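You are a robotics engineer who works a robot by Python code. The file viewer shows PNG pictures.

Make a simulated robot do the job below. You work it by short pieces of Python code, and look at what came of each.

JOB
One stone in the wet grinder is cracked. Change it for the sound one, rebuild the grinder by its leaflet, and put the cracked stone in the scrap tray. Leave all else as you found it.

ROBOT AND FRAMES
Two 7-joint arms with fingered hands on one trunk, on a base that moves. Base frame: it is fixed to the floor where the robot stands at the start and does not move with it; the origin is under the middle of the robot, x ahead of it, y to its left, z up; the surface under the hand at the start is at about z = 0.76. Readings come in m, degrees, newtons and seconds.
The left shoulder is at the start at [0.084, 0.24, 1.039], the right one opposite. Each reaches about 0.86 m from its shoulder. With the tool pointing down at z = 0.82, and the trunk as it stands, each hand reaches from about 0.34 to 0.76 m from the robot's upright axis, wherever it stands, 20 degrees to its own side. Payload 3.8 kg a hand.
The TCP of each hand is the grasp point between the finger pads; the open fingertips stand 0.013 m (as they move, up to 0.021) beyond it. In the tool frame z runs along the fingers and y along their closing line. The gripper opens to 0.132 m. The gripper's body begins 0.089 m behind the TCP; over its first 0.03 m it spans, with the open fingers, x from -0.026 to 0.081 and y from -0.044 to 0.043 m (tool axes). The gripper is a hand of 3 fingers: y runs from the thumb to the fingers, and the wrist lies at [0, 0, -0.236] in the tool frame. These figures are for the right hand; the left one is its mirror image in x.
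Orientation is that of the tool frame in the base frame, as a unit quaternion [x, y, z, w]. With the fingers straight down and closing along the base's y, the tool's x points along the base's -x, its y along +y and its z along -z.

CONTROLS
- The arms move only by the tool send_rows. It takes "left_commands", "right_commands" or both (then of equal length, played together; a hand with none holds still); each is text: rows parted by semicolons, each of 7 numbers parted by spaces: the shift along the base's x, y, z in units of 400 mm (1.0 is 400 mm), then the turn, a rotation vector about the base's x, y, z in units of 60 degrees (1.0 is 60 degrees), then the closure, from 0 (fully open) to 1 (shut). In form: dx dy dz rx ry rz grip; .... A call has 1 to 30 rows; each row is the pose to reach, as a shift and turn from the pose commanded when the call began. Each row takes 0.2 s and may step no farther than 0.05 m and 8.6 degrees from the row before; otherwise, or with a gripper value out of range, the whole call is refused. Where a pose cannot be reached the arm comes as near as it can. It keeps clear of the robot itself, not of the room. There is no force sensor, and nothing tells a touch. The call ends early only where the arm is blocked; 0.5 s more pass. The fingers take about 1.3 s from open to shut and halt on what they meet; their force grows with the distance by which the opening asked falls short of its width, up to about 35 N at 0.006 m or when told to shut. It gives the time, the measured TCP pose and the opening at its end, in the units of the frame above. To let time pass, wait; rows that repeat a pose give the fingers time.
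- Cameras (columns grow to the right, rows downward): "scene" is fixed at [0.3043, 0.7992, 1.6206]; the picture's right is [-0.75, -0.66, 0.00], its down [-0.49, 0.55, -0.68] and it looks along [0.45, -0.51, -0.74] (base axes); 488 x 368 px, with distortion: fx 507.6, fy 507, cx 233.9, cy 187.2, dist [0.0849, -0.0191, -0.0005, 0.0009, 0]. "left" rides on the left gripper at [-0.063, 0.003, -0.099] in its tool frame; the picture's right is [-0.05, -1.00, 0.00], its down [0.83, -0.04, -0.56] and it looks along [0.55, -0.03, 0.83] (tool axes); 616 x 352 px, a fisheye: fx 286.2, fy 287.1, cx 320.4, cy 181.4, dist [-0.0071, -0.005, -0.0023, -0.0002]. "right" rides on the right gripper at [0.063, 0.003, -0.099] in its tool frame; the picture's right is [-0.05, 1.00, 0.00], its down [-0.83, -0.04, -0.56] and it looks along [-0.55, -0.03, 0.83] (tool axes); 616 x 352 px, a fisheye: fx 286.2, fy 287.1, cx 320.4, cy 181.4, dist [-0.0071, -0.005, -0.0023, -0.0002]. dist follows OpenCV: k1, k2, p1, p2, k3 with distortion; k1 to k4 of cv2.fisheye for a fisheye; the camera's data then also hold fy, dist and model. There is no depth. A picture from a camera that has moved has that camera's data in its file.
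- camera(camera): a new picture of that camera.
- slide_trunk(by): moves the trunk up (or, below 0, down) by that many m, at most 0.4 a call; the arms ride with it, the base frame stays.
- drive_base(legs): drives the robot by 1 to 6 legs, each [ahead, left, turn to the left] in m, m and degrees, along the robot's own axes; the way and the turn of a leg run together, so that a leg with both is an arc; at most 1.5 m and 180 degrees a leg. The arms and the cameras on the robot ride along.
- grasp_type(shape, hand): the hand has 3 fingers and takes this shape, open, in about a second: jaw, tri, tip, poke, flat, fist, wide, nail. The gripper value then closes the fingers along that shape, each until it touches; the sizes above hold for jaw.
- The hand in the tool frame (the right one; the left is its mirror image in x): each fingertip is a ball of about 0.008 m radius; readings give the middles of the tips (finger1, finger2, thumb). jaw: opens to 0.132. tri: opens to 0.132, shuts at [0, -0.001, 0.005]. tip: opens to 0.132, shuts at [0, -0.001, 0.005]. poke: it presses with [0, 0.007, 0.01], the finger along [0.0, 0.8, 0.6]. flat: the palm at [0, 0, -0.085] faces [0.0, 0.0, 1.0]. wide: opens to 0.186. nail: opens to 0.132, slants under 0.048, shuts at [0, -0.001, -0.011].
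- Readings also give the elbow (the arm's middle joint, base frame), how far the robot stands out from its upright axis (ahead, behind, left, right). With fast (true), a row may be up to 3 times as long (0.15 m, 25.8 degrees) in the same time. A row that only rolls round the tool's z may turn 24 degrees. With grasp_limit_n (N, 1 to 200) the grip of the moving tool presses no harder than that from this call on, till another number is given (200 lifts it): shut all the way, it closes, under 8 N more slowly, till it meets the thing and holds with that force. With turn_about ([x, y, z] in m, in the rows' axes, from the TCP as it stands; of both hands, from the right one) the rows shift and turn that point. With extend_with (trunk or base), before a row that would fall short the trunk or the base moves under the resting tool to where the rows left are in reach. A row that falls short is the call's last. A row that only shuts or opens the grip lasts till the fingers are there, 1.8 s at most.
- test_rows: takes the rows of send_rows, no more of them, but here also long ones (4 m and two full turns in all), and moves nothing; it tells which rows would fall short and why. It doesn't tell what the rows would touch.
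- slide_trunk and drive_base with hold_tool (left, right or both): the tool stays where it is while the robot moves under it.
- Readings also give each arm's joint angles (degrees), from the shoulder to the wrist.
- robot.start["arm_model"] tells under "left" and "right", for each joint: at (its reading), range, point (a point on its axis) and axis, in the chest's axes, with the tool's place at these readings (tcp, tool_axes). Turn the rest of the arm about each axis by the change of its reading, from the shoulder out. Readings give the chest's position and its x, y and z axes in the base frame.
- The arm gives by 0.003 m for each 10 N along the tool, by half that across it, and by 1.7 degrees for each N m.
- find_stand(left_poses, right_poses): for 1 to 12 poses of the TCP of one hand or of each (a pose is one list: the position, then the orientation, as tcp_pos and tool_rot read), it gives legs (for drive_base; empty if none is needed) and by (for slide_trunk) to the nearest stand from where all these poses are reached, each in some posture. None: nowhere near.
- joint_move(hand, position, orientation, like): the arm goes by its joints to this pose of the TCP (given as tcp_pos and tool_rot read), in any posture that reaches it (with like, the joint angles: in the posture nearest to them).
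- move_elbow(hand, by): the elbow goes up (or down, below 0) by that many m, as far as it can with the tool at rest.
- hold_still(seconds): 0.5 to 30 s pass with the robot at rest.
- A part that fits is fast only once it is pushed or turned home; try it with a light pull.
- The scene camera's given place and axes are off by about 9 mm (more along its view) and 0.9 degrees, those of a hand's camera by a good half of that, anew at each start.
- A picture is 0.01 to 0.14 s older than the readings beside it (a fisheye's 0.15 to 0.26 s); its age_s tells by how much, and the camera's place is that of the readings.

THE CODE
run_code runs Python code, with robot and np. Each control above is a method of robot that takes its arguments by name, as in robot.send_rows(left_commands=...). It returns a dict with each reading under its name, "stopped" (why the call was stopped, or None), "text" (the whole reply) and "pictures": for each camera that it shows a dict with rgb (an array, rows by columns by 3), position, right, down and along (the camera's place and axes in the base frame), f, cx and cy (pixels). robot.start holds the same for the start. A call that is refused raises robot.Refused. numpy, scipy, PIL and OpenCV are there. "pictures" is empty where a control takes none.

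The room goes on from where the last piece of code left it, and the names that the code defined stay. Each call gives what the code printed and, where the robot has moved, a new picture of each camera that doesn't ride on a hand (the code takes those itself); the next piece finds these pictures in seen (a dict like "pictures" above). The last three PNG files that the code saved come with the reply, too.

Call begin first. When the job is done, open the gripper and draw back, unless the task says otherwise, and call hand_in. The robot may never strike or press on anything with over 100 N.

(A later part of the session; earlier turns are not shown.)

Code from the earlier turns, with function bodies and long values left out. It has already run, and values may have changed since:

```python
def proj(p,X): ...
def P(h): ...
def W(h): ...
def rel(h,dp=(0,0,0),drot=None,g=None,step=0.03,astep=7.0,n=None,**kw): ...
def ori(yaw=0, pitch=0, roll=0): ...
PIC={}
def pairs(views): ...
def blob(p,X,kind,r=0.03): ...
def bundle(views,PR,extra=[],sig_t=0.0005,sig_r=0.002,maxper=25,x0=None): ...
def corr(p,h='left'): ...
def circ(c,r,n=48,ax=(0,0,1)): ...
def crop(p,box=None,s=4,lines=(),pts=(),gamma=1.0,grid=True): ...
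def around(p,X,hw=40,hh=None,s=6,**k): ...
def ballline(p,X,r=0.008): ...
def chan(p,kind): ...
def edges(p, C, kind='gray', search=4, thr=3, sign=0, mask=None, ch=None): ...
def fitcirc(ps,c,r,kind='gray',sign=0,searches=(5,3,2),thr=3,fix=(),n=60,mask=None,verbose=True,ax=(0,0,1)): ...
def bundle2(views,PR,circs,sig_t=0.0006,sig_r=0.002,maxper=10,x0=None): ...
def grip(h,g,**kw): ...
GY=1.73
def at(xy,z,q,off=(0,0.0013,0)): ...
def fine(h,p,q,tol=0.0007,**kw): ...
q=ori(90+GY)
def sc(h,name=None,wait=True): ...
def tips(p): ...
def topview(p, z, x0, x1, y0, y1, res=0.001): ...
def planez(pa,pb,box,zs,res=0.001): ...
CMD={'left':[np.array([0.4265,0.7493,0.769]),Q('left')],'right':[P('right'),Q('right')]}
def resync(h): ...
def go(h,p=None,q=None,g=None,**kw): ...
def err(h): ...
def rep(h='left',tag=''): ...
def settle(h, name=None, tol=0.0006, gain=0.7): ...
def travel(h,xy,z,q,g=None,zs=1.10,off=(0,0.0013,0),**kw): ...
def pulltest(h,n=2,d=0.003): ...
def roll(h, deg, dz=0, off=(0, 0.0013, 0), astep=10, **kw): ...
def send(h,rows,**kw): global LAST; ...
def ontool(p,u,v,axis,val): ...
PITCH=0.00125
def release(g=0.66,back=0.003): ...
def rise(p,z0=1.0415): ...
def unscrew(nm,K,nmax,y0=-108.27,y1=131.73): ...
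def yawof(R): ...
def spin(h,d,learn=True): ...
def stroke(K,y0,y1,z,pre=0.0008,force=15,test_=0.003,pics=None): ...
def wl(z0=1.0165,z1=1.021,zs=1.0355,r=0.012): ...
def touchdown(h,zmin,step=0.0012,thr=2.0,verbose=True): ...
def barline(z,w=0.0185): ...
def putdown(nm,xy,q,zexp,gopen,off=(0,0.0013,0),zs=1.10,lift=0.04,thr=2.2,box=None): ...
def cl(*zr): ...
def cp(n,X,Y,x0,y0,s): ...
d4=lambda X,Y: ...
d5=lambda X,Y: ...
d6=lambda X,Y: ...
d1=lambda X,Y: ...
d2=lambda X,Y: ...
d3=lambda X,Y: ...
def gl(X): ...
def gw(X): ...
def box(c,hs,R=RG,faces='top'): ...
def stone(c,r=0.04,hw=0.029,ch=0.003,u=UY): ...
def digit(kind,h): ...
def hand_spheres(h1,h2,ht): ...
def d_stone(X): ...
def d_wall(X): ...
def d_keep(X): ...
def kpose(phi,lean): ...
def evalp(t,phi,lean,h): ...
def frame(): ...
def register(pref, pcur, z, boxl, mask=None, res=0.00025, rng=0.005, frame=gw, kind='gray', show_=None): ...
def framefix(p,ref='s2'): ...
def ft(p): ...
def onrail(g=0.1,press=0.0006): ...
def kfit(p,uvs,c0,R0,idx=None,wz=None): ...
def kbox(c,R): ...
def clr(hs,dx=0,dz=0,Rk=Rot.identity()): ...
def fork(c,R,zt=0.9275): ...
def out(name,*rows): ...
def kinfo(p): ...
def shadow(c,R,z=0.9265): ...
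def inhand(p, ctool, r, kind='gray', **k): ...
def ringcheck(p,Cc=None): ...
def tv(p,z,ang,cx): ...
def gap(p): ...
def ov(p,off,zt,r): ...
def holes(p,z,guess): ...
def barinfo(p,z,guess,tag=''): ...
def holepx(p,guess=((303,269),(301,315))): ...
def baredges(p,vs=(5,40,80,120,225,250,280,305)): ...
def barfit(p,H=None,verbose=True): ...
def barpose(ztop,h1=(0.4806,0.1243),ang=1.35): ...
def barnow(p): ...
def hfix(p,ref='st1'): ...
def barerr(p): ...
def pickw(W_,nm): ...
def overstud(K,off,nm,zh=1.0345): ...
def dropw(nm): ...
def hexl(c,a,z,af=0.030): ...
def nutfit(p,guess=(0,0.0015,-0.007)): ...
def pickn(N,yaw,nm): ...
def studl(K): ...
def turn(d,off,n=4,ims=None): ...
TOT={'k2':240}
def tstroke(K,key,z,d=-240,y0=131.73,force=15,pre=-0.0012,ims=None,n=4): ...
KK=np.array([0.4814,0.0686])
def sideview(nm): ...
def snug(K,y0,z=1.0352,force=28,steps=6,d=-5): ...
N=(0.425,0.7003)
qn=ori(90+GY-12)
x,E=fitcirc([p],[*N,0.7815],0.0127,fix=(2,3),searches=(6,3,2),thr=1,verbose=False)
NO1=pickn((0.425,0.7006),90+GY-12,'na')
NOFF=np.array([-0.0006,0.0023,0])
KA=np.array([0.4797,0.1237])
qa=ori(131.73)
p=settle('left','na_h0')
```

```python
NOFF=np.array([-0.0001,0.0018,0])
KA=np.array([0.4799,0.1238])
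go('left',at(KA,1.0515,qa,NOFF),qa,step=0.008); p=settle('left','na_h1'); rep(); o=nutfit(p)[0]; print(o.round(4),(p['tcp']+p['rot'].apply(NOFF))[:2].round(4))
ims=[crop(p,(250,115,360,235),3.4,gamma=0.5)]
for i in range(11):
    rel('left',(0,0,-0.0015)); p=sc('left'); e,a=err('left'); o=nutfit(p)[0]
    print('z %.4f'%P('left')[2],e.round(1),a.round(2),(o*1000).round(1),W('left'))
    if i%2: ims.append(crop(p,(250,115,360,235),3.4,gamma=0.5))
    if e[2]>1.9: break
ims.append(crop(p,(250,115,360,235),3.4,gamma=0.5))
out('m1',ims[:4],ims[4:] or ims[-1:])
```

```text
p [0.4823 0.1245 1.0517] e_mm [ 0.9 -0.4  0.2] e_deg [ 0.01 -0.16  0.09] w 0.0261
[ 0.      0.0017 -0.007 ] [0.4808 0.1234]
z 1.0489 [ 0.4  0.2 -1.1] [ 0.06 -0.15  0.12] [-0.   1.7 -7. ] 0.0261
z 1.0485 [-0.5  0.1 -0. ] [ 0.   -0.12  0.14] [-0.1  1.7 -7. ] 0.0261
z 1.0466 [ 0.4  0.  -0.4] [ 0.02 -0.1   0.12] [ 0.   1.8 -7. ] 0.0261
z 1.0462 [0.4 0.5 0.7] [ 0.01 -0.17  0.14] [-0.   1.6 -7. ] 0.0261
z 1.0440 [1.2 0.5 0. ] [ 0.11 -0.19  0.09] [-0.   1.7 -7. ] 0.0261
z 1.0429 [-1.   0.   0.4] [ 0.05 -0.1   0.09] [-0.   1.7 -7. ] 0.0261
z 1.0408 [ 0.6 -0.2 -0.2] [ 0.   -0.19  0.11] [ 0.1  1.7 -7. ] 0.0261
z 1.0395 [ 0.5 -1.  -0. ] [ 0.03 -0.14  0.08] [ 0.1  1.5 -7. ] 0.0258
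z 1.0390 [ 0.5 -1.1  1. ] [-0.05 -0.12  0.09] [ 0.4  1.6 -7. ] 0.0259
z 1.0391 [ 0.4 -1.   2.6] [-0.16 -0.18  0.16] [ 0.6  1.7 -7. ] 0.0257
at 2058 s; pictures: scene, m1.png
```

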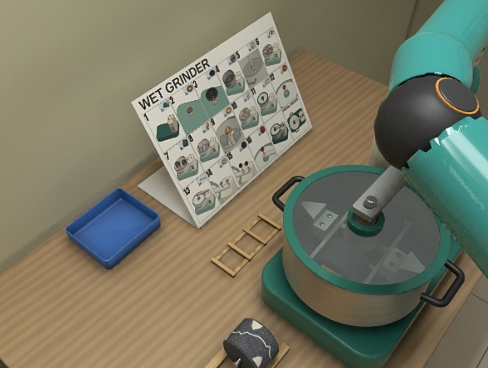

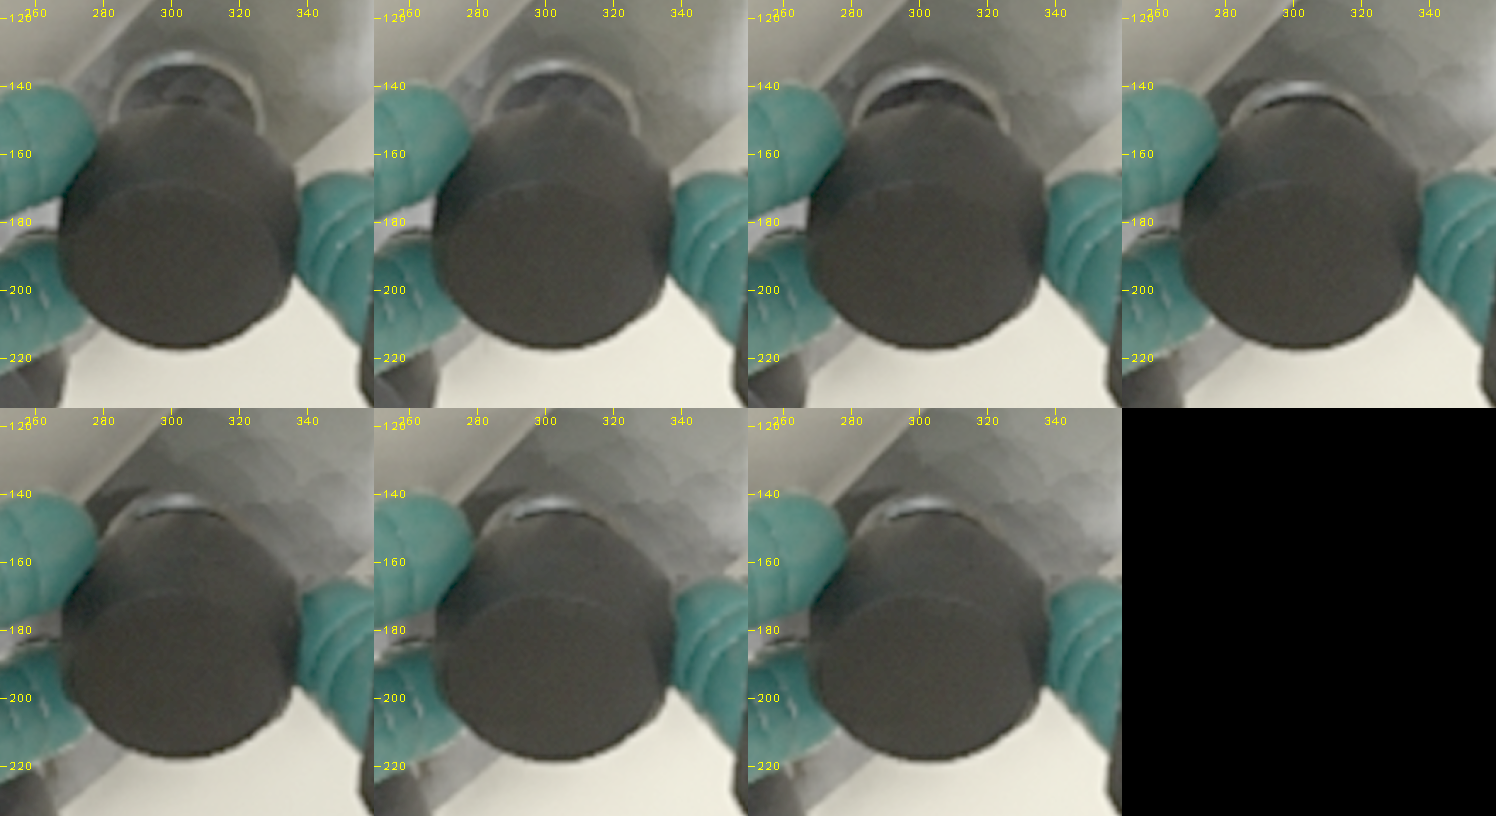

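```python
rel('left',(0,0,0.0005)); ims=[]
ok=turn(-240,NOFF,n=6,ims=ims); TOT['k1']=240
z0=P('left')[2]
rel('left',(0,0,0.0045)); p=sc('left'); rep('left','pull'); print('rose',P('left')[2]-z0, nutfit(p)[0].round(4))
ims.append(crop(p,(250,125,360,235),3.4,gamma=0.5))
rel('left',(0,0,-0.003)); rep()
out('m1',ims[:4],ims[4:])
```

```text
yaw 92 z 1.0395 e [ 0.1 -1.2  2.7] [0.01 0.34 0.13] nut [ 0.1  1.4 -7. ] axis [0.4804 0.1223] w 0.0258
yaw 52 z 1.0394 e [-0.5 -0.6  2.7] [ 0.05 -0.02  0.23] nut [ 0.   1.6 -7. ] axis [0.4795 0.1229] w 0.0257
yaw 12 z 1.0390 e [-0.2  0.   2.4] [ 0.15 -0.16  0.22] nut [ 0.1  1.6 -7. ] axis [0.4795 0.1236] w 0.0253
yaw -28 z 1.0389 e [-0.6 -0.   2.5] [ 0.11 -0.23  0.31] nut [-0.1  1.7 -7. ] axis [0.4793 0.1236] w 0.0252
yaw -68 z 1.0382 e [-0.9  0.2  1.9] [-0.15 -0.57  0.04] nut [-0.1  2.  -7. ] axis [0.4791 0.124 ] w 0.0253
yaw -108 z 1.0381 e [-0.  -0.   1.9] [-0.26 -0.3   0.33] nut [ 0.   1.9 -7. ] axis [0.48   0.1239] w 0.0253
pull p [0.4777 0.1241 1.0392] e_mm [-0.6 -0.4 -1.5] e_deg [-0.25 -0.23  0.23] w 0.0248
rose 0.0010457882269163665 [-0.0006  0.002  -0.007 ]
 p [0.4774 0.1237 1.0386] e_mm [-0.8 -0.8  0.9] e_deg [-0.37 -0.27  0.13] w 0.025
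at 2071 s; pictures: scene, m1.png
```

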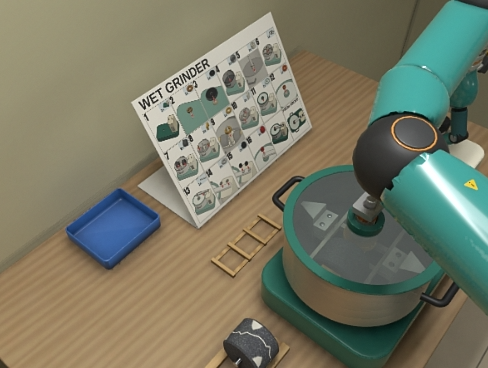

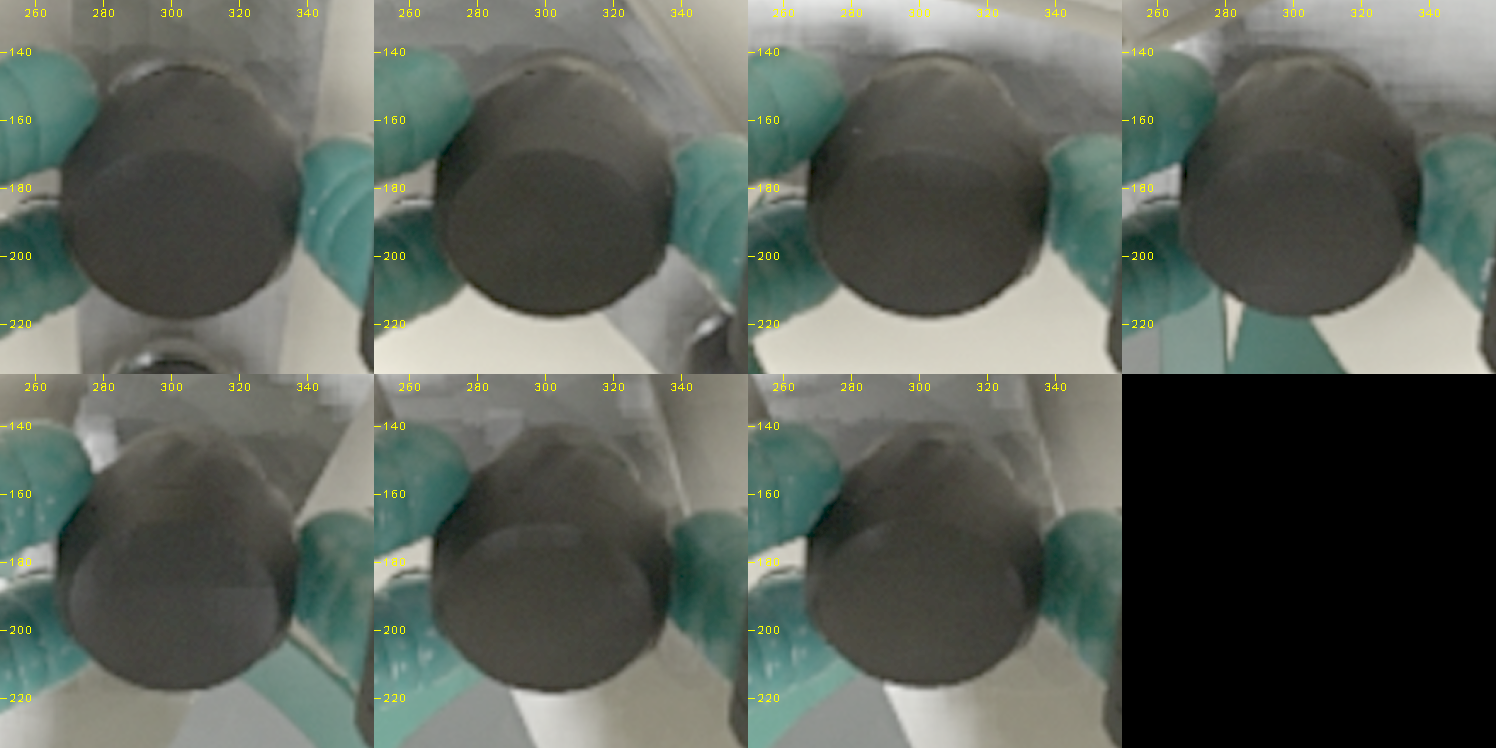

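```python
KA=np.array([0.4796,0.1235])
rel('left',(0,0,0.0005)); grip('left',0.66)
ims=[]
for z in (1.0380,1.0375):
    ok=tstroke(KA,'k1',z,d=-240,pre=-0.0008,n=3,ims=ims)
    rel('left',(0,0,0.0008)); grip('left',0.66)
    if not ok: break
out('m1',ims[:4],ims[4:] or ims[-1:])
```

```text
before p [0.4806 0.1243 1.0385] e_mm [-0.4 -0.4  0.5] e_deg [-0.03  0.3   0.11] w 0.0446
yaw 52 z 1.0375 e [-0.4  0.6  0.5] [0.2  0.26 0.08] nut [ 0.4  0.9 -7. ] axis [0.4796 0.1231] w 0.0247
yaw -28 z 1.0377 e [0.4 1.4 1.1] [0.28 0.04 0.05] nut [ 0.6  1.2 -7. ] axis [0.4791 0.1247] w 0.0248
yaw -108 z 1.0375 e [-0.  -0.7  1.1] [-0.16 -0.28 -0.09] nut [ 0.4  1.5 -7. ] axis [0.4795 0.1235] w 0.0245
total 480
before p [0.4805 0.1241 1.0374] e_mm [-0.5 -0.5 -0.1] e_deg [-0.01  0.03 -0.19] w 0.0447
yaw 52 z 1.0373 e [ 0.1 -0.4  0.9] [ 0.15 -0.12  0.17] nut [ 0.1  1.6 -7. ] axis [0.4797 0.1227] w 0.0258
yaw -28 z 1.0370 e [ 0.2 -0.3  0.8] [ 0.09 -0.29  0.17] nut [ 0.3  2.3 -7. ] axis [0.4796 0.1237] w 0.0254
yaw -108 z 1.0363 e [-0.2 -0.2  0.4] [-0.44 -0.18  0.23] nut [ 0.9  2.  -7. ] axis [0.4799 0.1242] w 0.0257
total 720
at 2112 s; pictures: scene, m1.png
```

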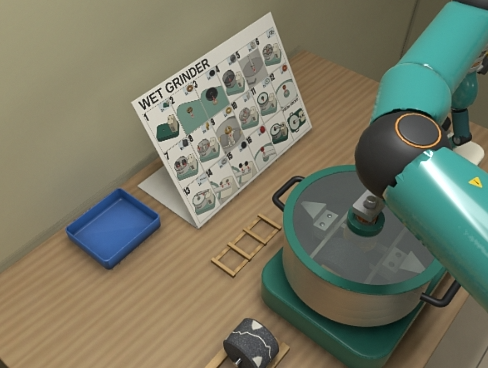

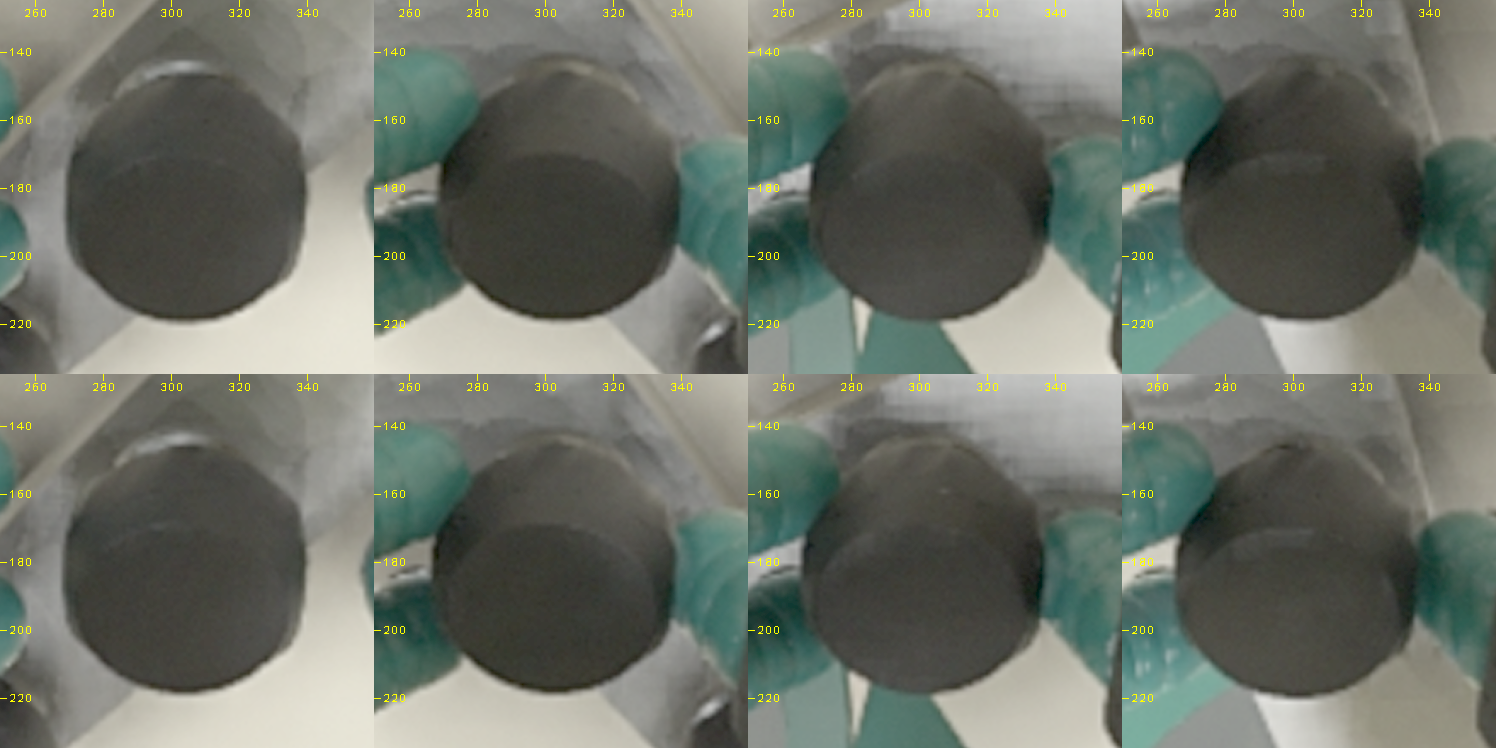

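```python
def turn(d,off,n=4,ims=None):
    for i in range(n):
        roll('left',d/n,dz=PITCH*d/n/360,off=off,astep=8.2); p=sc('left','nturn'); o=nutfit(p)[0]; e,a=err('left')
        print('yaw %.0f'%yawof(CMD['left'][1]),'z %.4f'%P('left')[2],'e',e.round(1),a.round(2),'nut',(o*1000).round(1),'axis',(p['tcp']+p['rot'].apply(o))[:2].round(4),'w',W('left'))
        if ims is not None: ims.append(crop(p,(250,125,360,235),3.4,gamma=0.5))
        if abs(a[2])>0.65 or np.linalg.norm(e[:2])>2.3: print('torque'); return False
    return True
ims=[]
for z in (1.0370,1.0363):
    ok=tstroke(KA,'k1',z,d=-240,pre=-0.0008,n=4,ims=ims)
    rel('left',(0,0,0.0008)); grip('left',0.66)
    if not ok: break
out('m1',ims[:5],ims[5:] or ims[-1:])
```

```text
before p [0.4804 0.1241 1.0389] e_mm [-0.6 -0.5  1.9] e_deg [ 0.05  0.03 -0.02] w 0.0451
yaw 72 z 1.0367 e [0.5 1.  0.7] [ 0.25 -0.08 -0.1 ] nut [ 0.5  1.1 -7. ] axis [0.4806 0.1237] w 0.0267
yaw 12 z 1.0358 e [-0.2 -0.3  0.1] [ 0.09 -0.02 -0.11] nut [ 0.7  1.3 -7. ] axis [0.4787 0.1225] w 0.0264
yaw -48 z 1.0359 e [ 0.5 -0.3  0.3] [ 0.1  -0.24 -0.14] nut [ 0.5  1.8 -7. ] axis [0.4797 0.1236] w 0.0269
yaw -108 z 1.0362 e [-0.2  0.3  0.8] [-0.06 -0.38  0.13] nut [ 0.8  2.  -7. ] axis [0.4799 0.1245] w 0.0265
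total 960
before p [0.4809 0.124  1.0372] e_mm [-0.1 -0.7  0.9] e_deg [-0.12  0.1  -0.19] w 0.0452
yaw 72 z 1.0363 e [0.1 0.5 1. ] [ 0.19 -0.02 -0.1 ] nut [ 0.7  1.1 -7. ] axis [0.4801 0.123 ] w 0.0247
yaw 12 z 1.0354 e [1.  1.8 0.3] [ 0.31 -0.1  -0.01] nut [ 0.8  1.4 -7. ] axis [0.4798 0.1247] w 0.0247
yaw -48 z 1.0349 e [ 0.4 -0.1  0.1] [ 0.22 -0.3   0.01] nut [ 0.9  2.  -7. ] axis [0.4794 0.1242] w 0.0246
yaw -108 z 1.0352 e [ 0.7 -0.4  0.5] [-0.16 -0.17 -0.36] nut [ 0.9  2.  -7. ] axis [0.4808 0.1239] w 0.025
total 1200
at 2152 s; pictures: scene, m1.png
```

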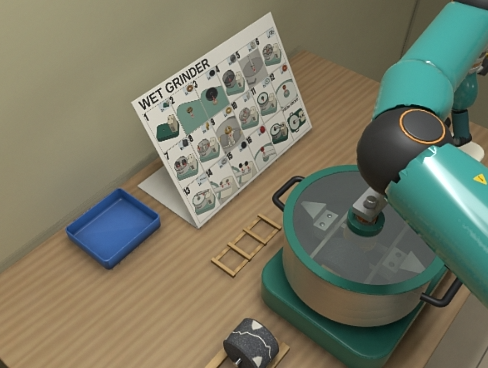

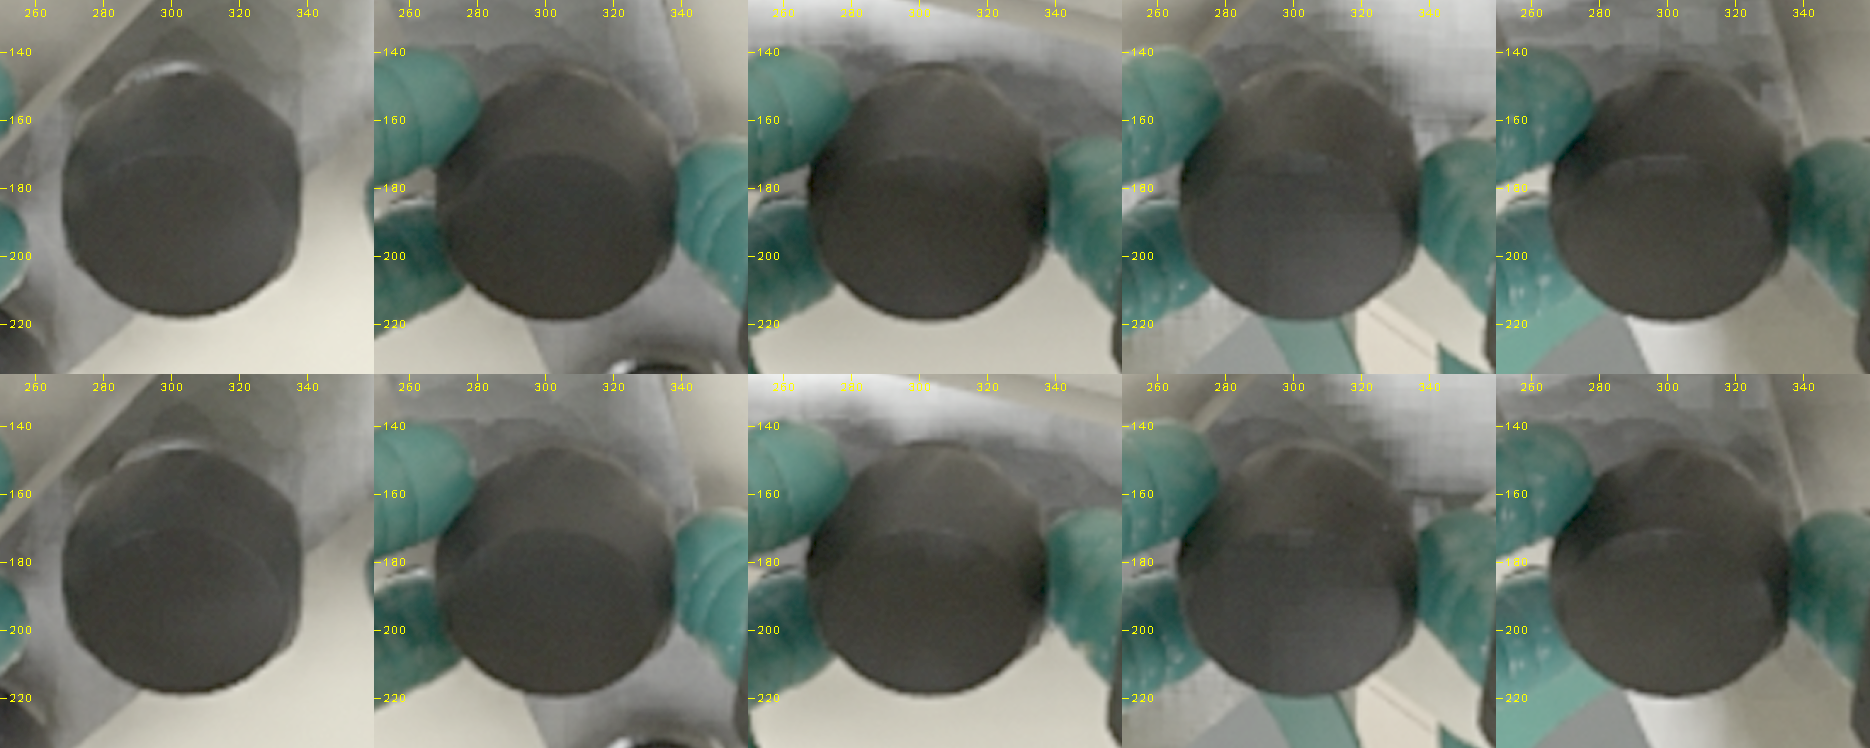

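```python
ims=[]
ok=tstroke(KA,'k1',1.0356,d=-240,pre=-0.0008,n=12,ims=ims)
if not ok: roll('left',1.0,off=NOFF)
rel('left',(0,0,0.0008)); grip('left',0.66)
out('m1',ims[:5],ims[-5:])
```

```text
before p [0.481  0.124  1.0353] e_mm [ 0.  -0.6 -0.3] e_deg [-0.   -0.01 -0.03] w 0.0446
yaw 112 z 1.0341 e [ 0.2 -0.6 -0.6] [ 0.18  0.18 -0.19] nut [ 0.9  1.1 -7. ] axis [0.4808 0.1223] w 0.0261
yaw 92 z 1.0346 e [-0.1 -0.4 -0.1] [0.32 0.22 0.12] nut [ 0.7  0.8 -7. ] axis [0.4805 0.1224] w 0.0254
yaw 72 z 1.0348 e [ 0.2 -0.3  0.2] [0.36 0.08 0.02] nut [ 0.7  1.  -7. ] axis [0.4804 0.1222] w 0.0253
yaw 52 z 1.0343 e [ 0.6 -0.1 -0.3] [ 0.18 -0.06 -0.04] nut [ 0.7  1.2 -7. ] axis [0.4801 0.1224] w 0.0248
yaw 32 z 1.0340 e [ 0.   0.4 -0.5] [0.34 0.02 0.2 ] nut [ 0.8  1.3 -7. ] axis [0.4792 0.1229] w 0.0248
yaw 12 z 1.0337 e [ 0.8  0.2 -0.7] [ 0.31 -0.23  0.03] nut [ 0.8  1.3 -7. ] axis [0.4796 0.1229] w 0.0249
yaw -8 z 1.0344 e [0.3 0.3 0.1] [ 0.23 -0.26 -0.11] nut [ 0.6  1.4 -7. ] axis [0.4791 0.1234] w 0.0249
yaw -28 z 1.0341 e [ 0.9  0.3 -0.1] [-0.04 -0.21 -0.02] nut [ 0.7  1.4 -7. ] axis [0.4796 0.1238] w 0.0248
yaw -48 z 1.0341 e [ 0.7 -0.  -0. ] [ 0.21 -0.3  -0.05] nut [ 0.7  1.8 -7. ] axis [0.4797 0.1241] w 0.0248
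yaw -68 z 1.0344 e [0.8 0.1 0.3] [-0.04 -0.55  0.17] nut [ 1.   1.7 -7. ] axis [0.4798 0.1247] w 0.0248
yaw -88 z 1.0346 e [ 0.3 -0.   0.6] [-0.03 -0.19  0.06] nut [ 0.9  1.2 -7. ] axis [0.4793 0.1245] w 0.025
yaw -108 z 1.0341 e [0.8 0.2 0.2] [-0.24 -0.3   0.3 ] nut [ 0.9  1.3 -7. ] axis [0.4802 0.1249] w 0.0246
total 1440
at 2181 s; pictures: scene, m1.png
```

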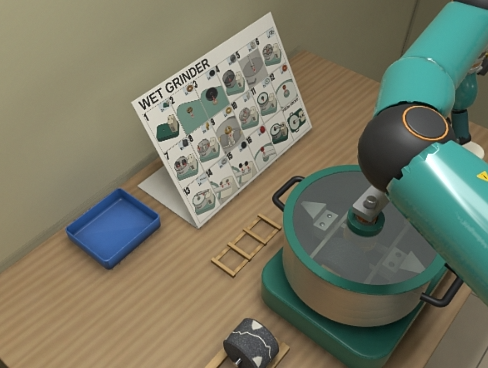

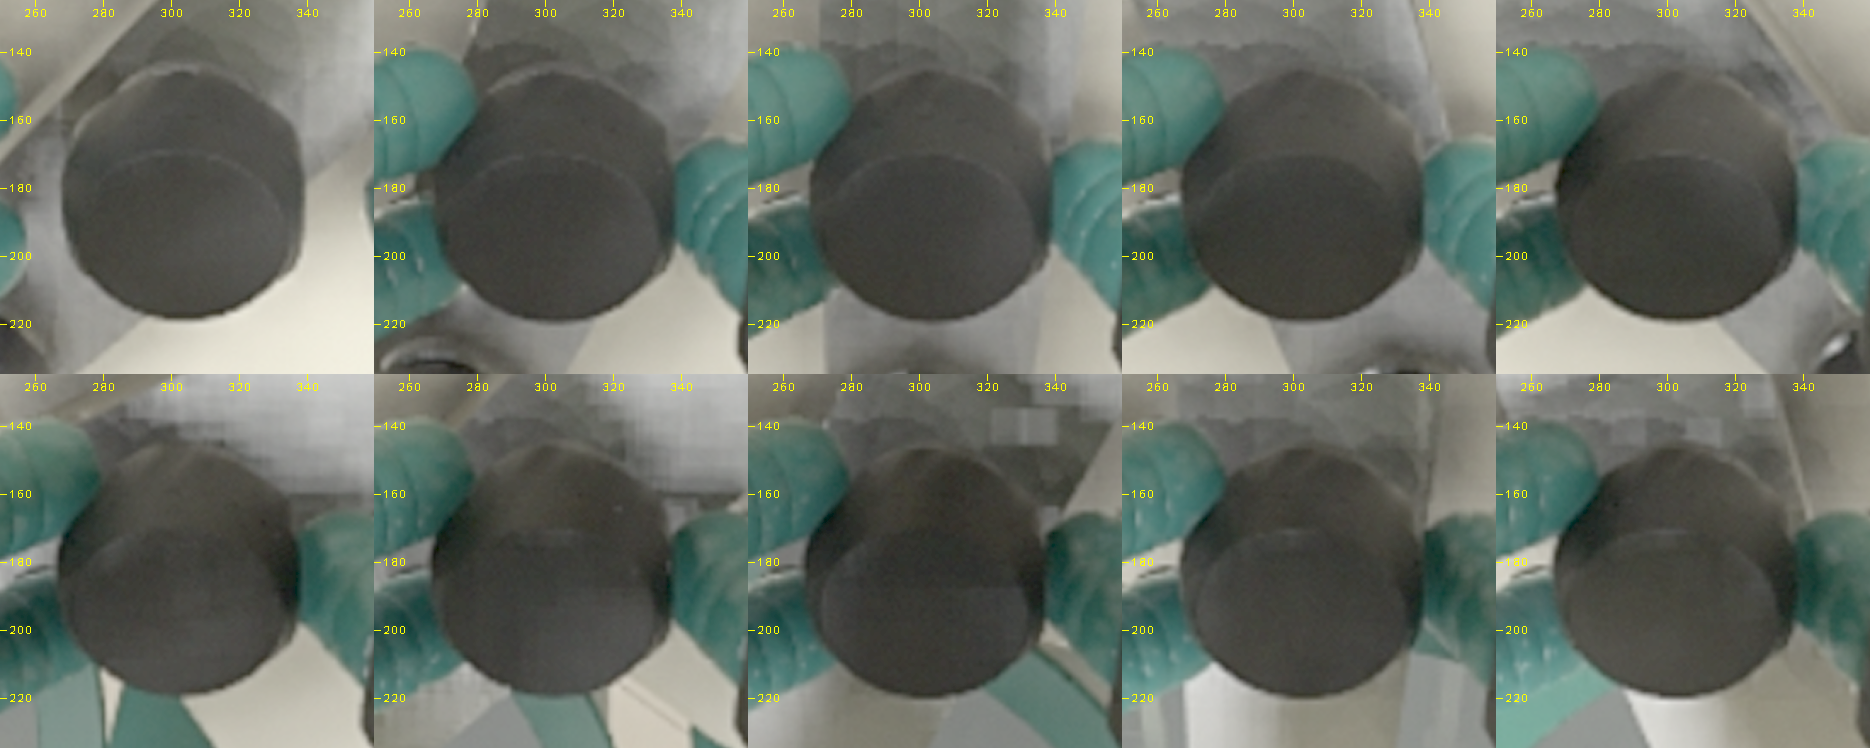

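```python
ims=snug(KA,131.73,z=1.0346,force=28,steps=20,d=-8)
out('m1',ims[:5],ims[-5:])
```

```text
before p [0.4815 0.1246 1.0339] e_mm [ 0.5 -0.1 -0.7] e_deg [-0.07  0.21 -0.19] w 0.0445
yaw 124 [ 0.1 -0.5 -0.5] [-0.26  0.19  0.09] 0.0243
yaw 116 [ 0.7 -0.8 -1.3] [-0.29  0.28  0.07] 0.0243
yaw 108 [ 1.  -1.1 -1.4] [-0.14  0.19  0.25] 0.0243
yaw 100 [ 1.4 -0.8 -0.4] [-0.21  0.33  0.43] 0.0243
yaw 92 [ 1.1 -0.1 -0.4] [0.06 0.18 0.7 ] 0.0243
yaw 84 [ 1.  -0.9 -0.3] [0.07 0.3  0.64] 0.0243
yaw 76 [ 0.6 -0.7 -0.1] [-0.09  0.4   0.68] 0.0243
yaw 68 [ 0.2 -0.3 -0.8] [0.22 0.32 0.83] 0.0243
yaw 60 [-0.1 -0.3 -0.6] [0.04 0.2  0.5 ] 0.0244
yaw 52 [ 0.  -0.3 -0.5] [0.22 0.37 0.67] 0.0243
yaw 44 [-0.2 -1.3  0.2] [-0.2   0.24  0.6 ] 0.0243
yaw 36 [-0.5 -1.2 -0.9] [0.19 0.06 0.86] 0.0243
yaw 28 [-0.5  0.1 -0.7] [0.17 0.18 1.05] 0.0243
yaw 20 [ 0.2 -0.2 -0.1] [0.25 0.4  0.87] 0.0243
yaw 12 [ 0.4  0.1 -0.3] [0.07 0.31 0.66] 0.0243
yaw 4 [-2.5 -0.1  0.9] [0.12 0.07 0.73] 0.0242
at 2213 s; pictures: scene, m1.png
```

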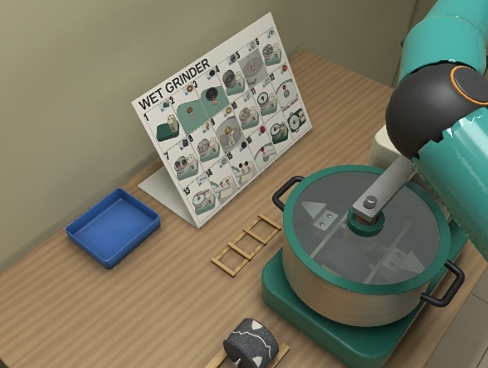

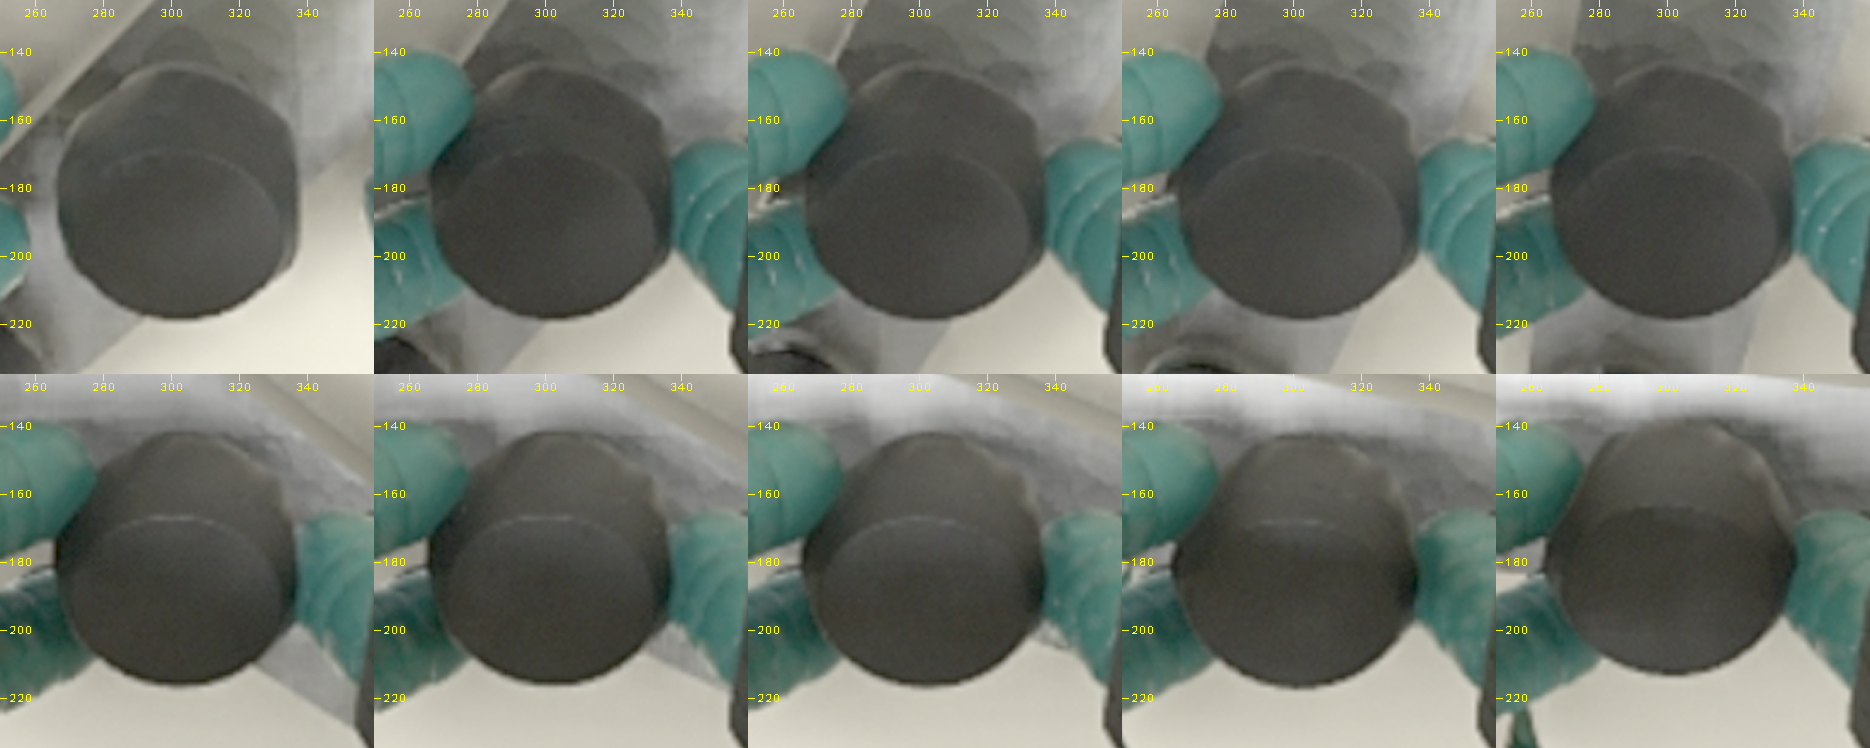

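```python
spin('left',90+GY-yawof(CMD['left'][1]),learn=False)
go('left',at((0.4805,0.10),1.08,q),q); pt=settle('left','nuts_top')
p=sideview('nuts_side')
def around2(p,X,w,h,s,**kw):
    u=proj(p,X); return crop(p,(int(u[0]-w),int(u[1]-h),int(u[0]+w),int(u[1]+h)),s,**kw)
out('m1',[around2(pt,[0.481,0.097,1.03],70,110,4,gamma=0.5)],[around2(PIC['k1g'],[0.481,0.097,1.03],110,60,4,gamma=0.5),around2(p,[0.481,0.097,1.03],110,60,4,gamma=0.5)])
```

```text
p [0.4505 0.1157 1.0852] e_mm [0.5 0.7 0.2] e_deg [-0.29  0.2  -0.05] w 0.0434
rise [ 0.03 -0.34] 0.37
Traceback (most recent call last):
  File "code237", line 6, in <module>
    out('m1',[around2(pt,[0.481,0.097,1.03],70,110,4,gamma=0.5)],[around2(PIC['k1g'],[0.481,0.097,1.03],110,60,4,gamma=0.5),around2(p,[0.481,0.097,1.03],110,60,4,gamma=0.5)])
              ~~~~~~~^^^^^^^^^^^^^^^^^^^^^^^^^^^^^^^^^^^^^^^^^^
  File "code237", line 5, in around2
    u=proj(p,X); return crop(p,(int(u[0]-w),int(u[1]-h),int(u[0]+w),int(u[1]+h)),s,**kw)
                                ~~~^^^^^^^^
TypeError: only length-1 arrays can be converted to Python scalars
at 2222 s; pictures: scene
```

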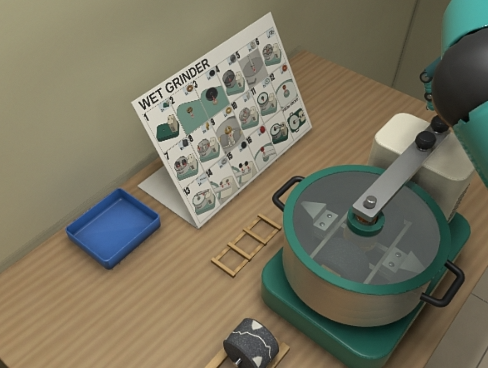

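```python
def around2(p,X,w,h,s,**kw):
    u=np.ravel(proj(p,X)); return crop(p,(int(u[0]-w),int(u[1]-h),int(u[0]+w),int(u[1]+h)),s,**kw)
rise(PIC['k1g'])
out('m1',[around2(pt,[0.481,0.097,1.03],70,110,4,gamma=0.5)],[around2(PIC['k1g'],[0.481,0.097,1.03],110,60,4,gamma=0.5),around2(p,[0.481,0.097,1.03],110,60,4,gamma=0.5)])
print(list(PIC.keys())[:80])
```

```text
rise [ 2.24 -0.1 ] 2.33
['a1', 'a2', 'a3', 'b1', 'a4', 'a5', 'a6', 'a7', 'a8', 'c1', 'r0', 'r1', 'r2', 'r3', 'r4', 'r5', 't1', 't2', 't3', 't4', 'redput', 'k1a', 'k1b', 'k1c', 'k1d', 'k1e', 'k1f', 'k1g', 'k1h', 'k1_put0', 'k1_put1', 'k1_put2', 'k2a', 'k2h', 'k2_put0', 'k2_put1', 'k2_put2', 'nail74', 'nail84', 'w1h', 'w1_put0', 'w1_put1', 'w1_put2', 'w2h', 'w2_put0', 'w2_put1', 'w2_put2', 'bar0', 'bar1', 'bar2', 'bar3', 'bar_put0', 'bar_put1', 'bar_put2', 'ring0', 'ring1', 'ring2', 'ring_put0', 'ring_put1', 'ring_put2', 't5', 'lid0', 'lid1', 'lid_put0', 'lid_put1', 'lid_put2', 'd1', 'd2', 'd3', 'd4', 'd5', 'd6', 'e1', 'e2', 'br0', 'br1', 'br2', 'br3', 'brass_put0', 'brass_put1']
at 2222 s; pictures: m1.png
```

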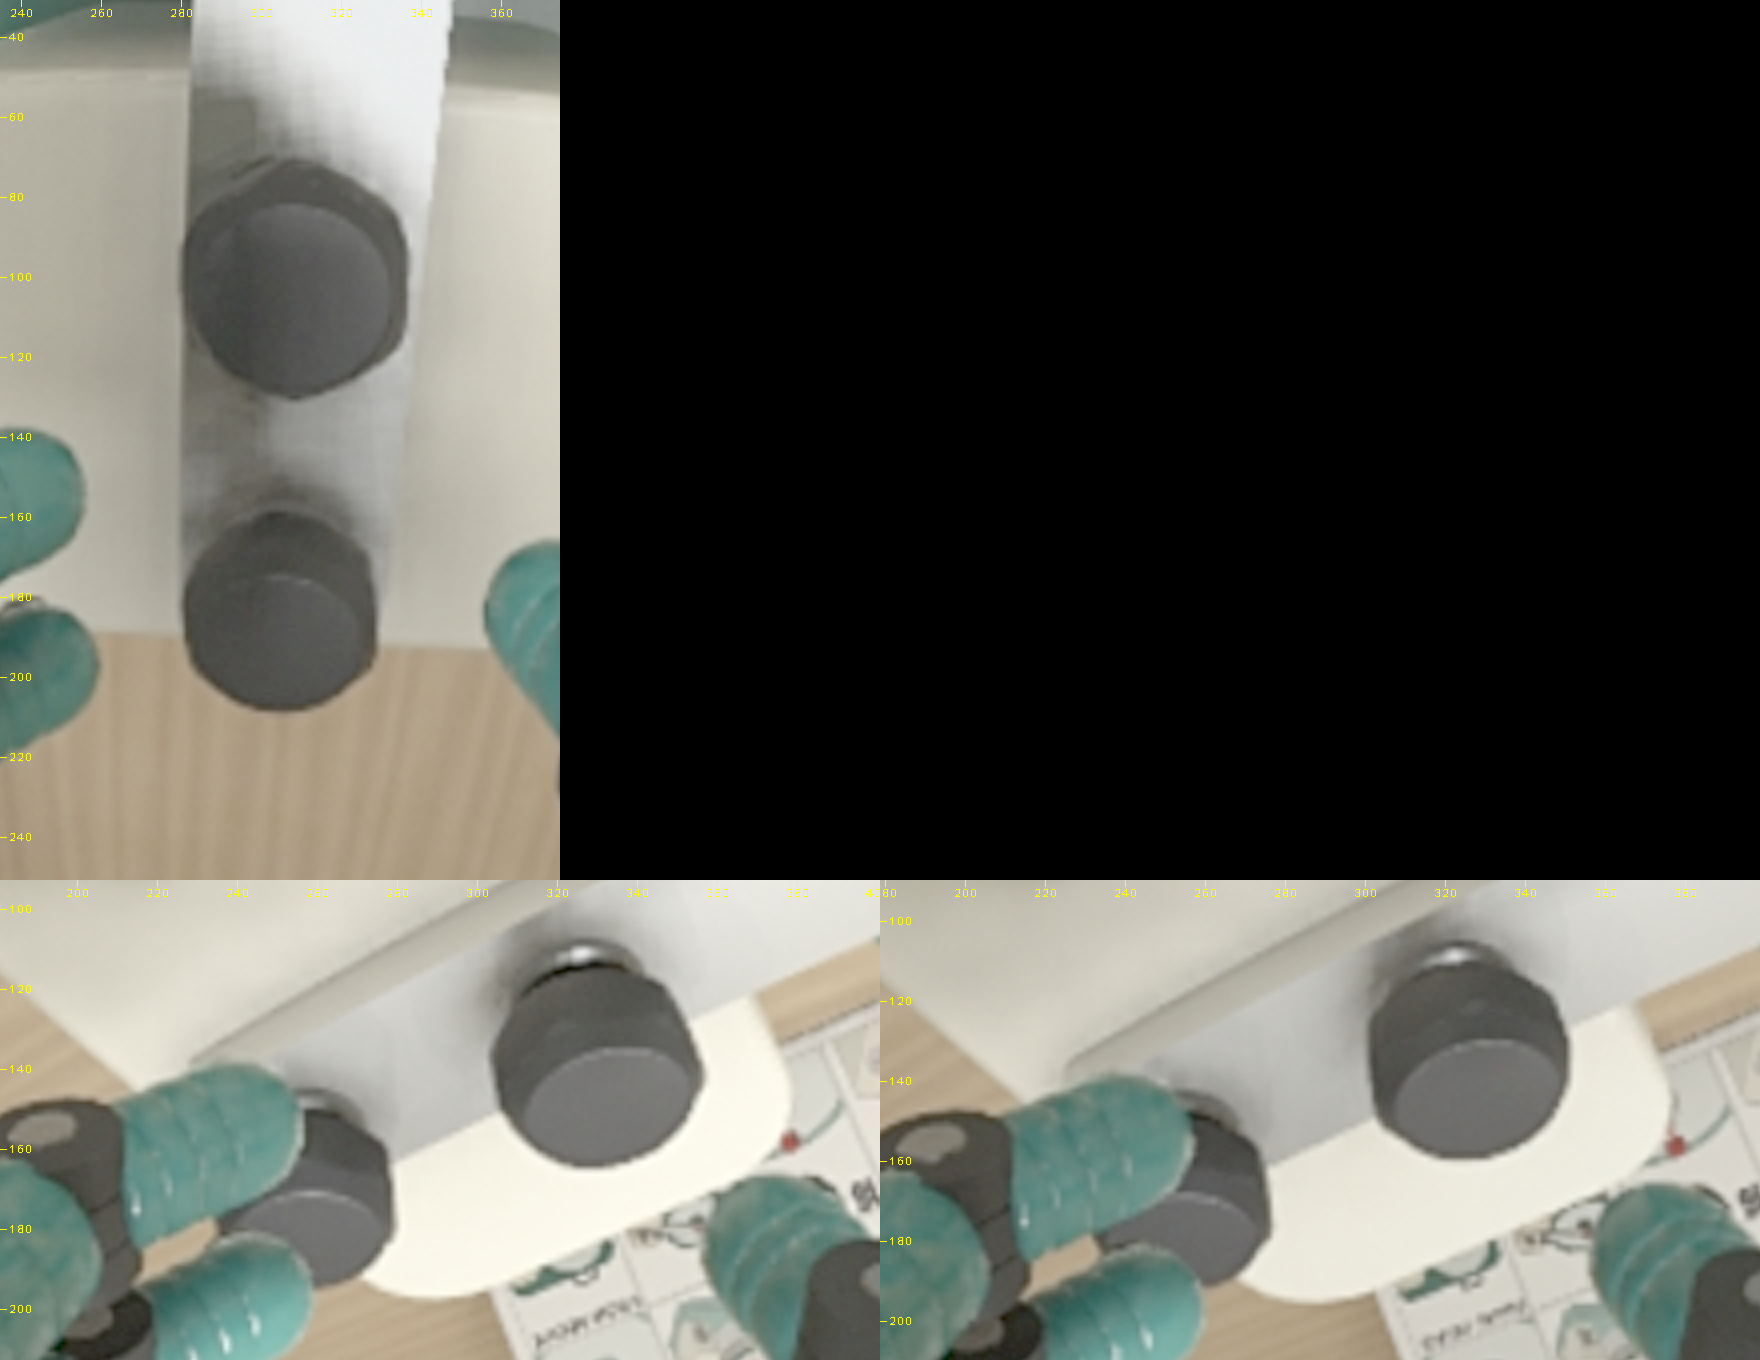

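```python
ims=snug(KA,91.73,z=1.0346,force=35,steps=4,d=-4)
go('left',[CMD['left'][0][0],CMD['left'][0][1],1.075])
go('left',at(KK,1.075,q,NOFF),q)
ims2=snug(KK,91.73,z=1.0346,force=35,steps=4,d=-4)
spin('left',90+GY-yawof(CMD['left'][1]),learn=False)
go('left',at((0.4805,0.10),1.08,q),q); pt2=settle('left','nuts_top2')
out('m1',ims,ims2)
out('m2',[around2(pt,[0.481,0.097,1.03],50,100,4,gamma=0.5),around2(pt2,[0.481,0.097,1.03],50,100,4,gamma=0.5)])
```

```text
before p [0.4816 0.1226 1.0353] e_mm [ 0.2 -0.8  0.7] e_deg [-0.29 -0.14 -0.16] w 0.0434
yaw 88 [ 1.6  0.2 -0.9] [-0.18  0.08  0.46] 0.0248
yaw 84 [ 1.3  0.2 -0.6] [-0.11  0.28  0.8 ] 0.0248
yaw 80 [ 0.9  0.2 -0.1] [-0.29 -0.08  0.62] 0.0248
yaw 76 [ 0.7 -3.3 -0.3] [-0.4  -0.01  0.32] 0.024
before p [0.4841 0.0689 1.0341] e_mm [ 0.9  0.3 -0.5] e_deg [-0.11  0.01 -0.01] w 0.0457
yaw 88 [ 1.7  0.1 -1.5] [-0.04  0.19  0.34] 0.026
yaw 84 [ 1.2  0.2 -0.5] [-0.08  0.05  0.63] 0.026
yaw 80 [ 1.5  0.4 -0.7] [-0.05  0.26  0.71] 0.026
yaw 76 [ 0.8  0.2 -0.8] [-0.09  0.33  0.96] 0.026
at 2255 s; pictures: scene, m1.png, m2.png
```

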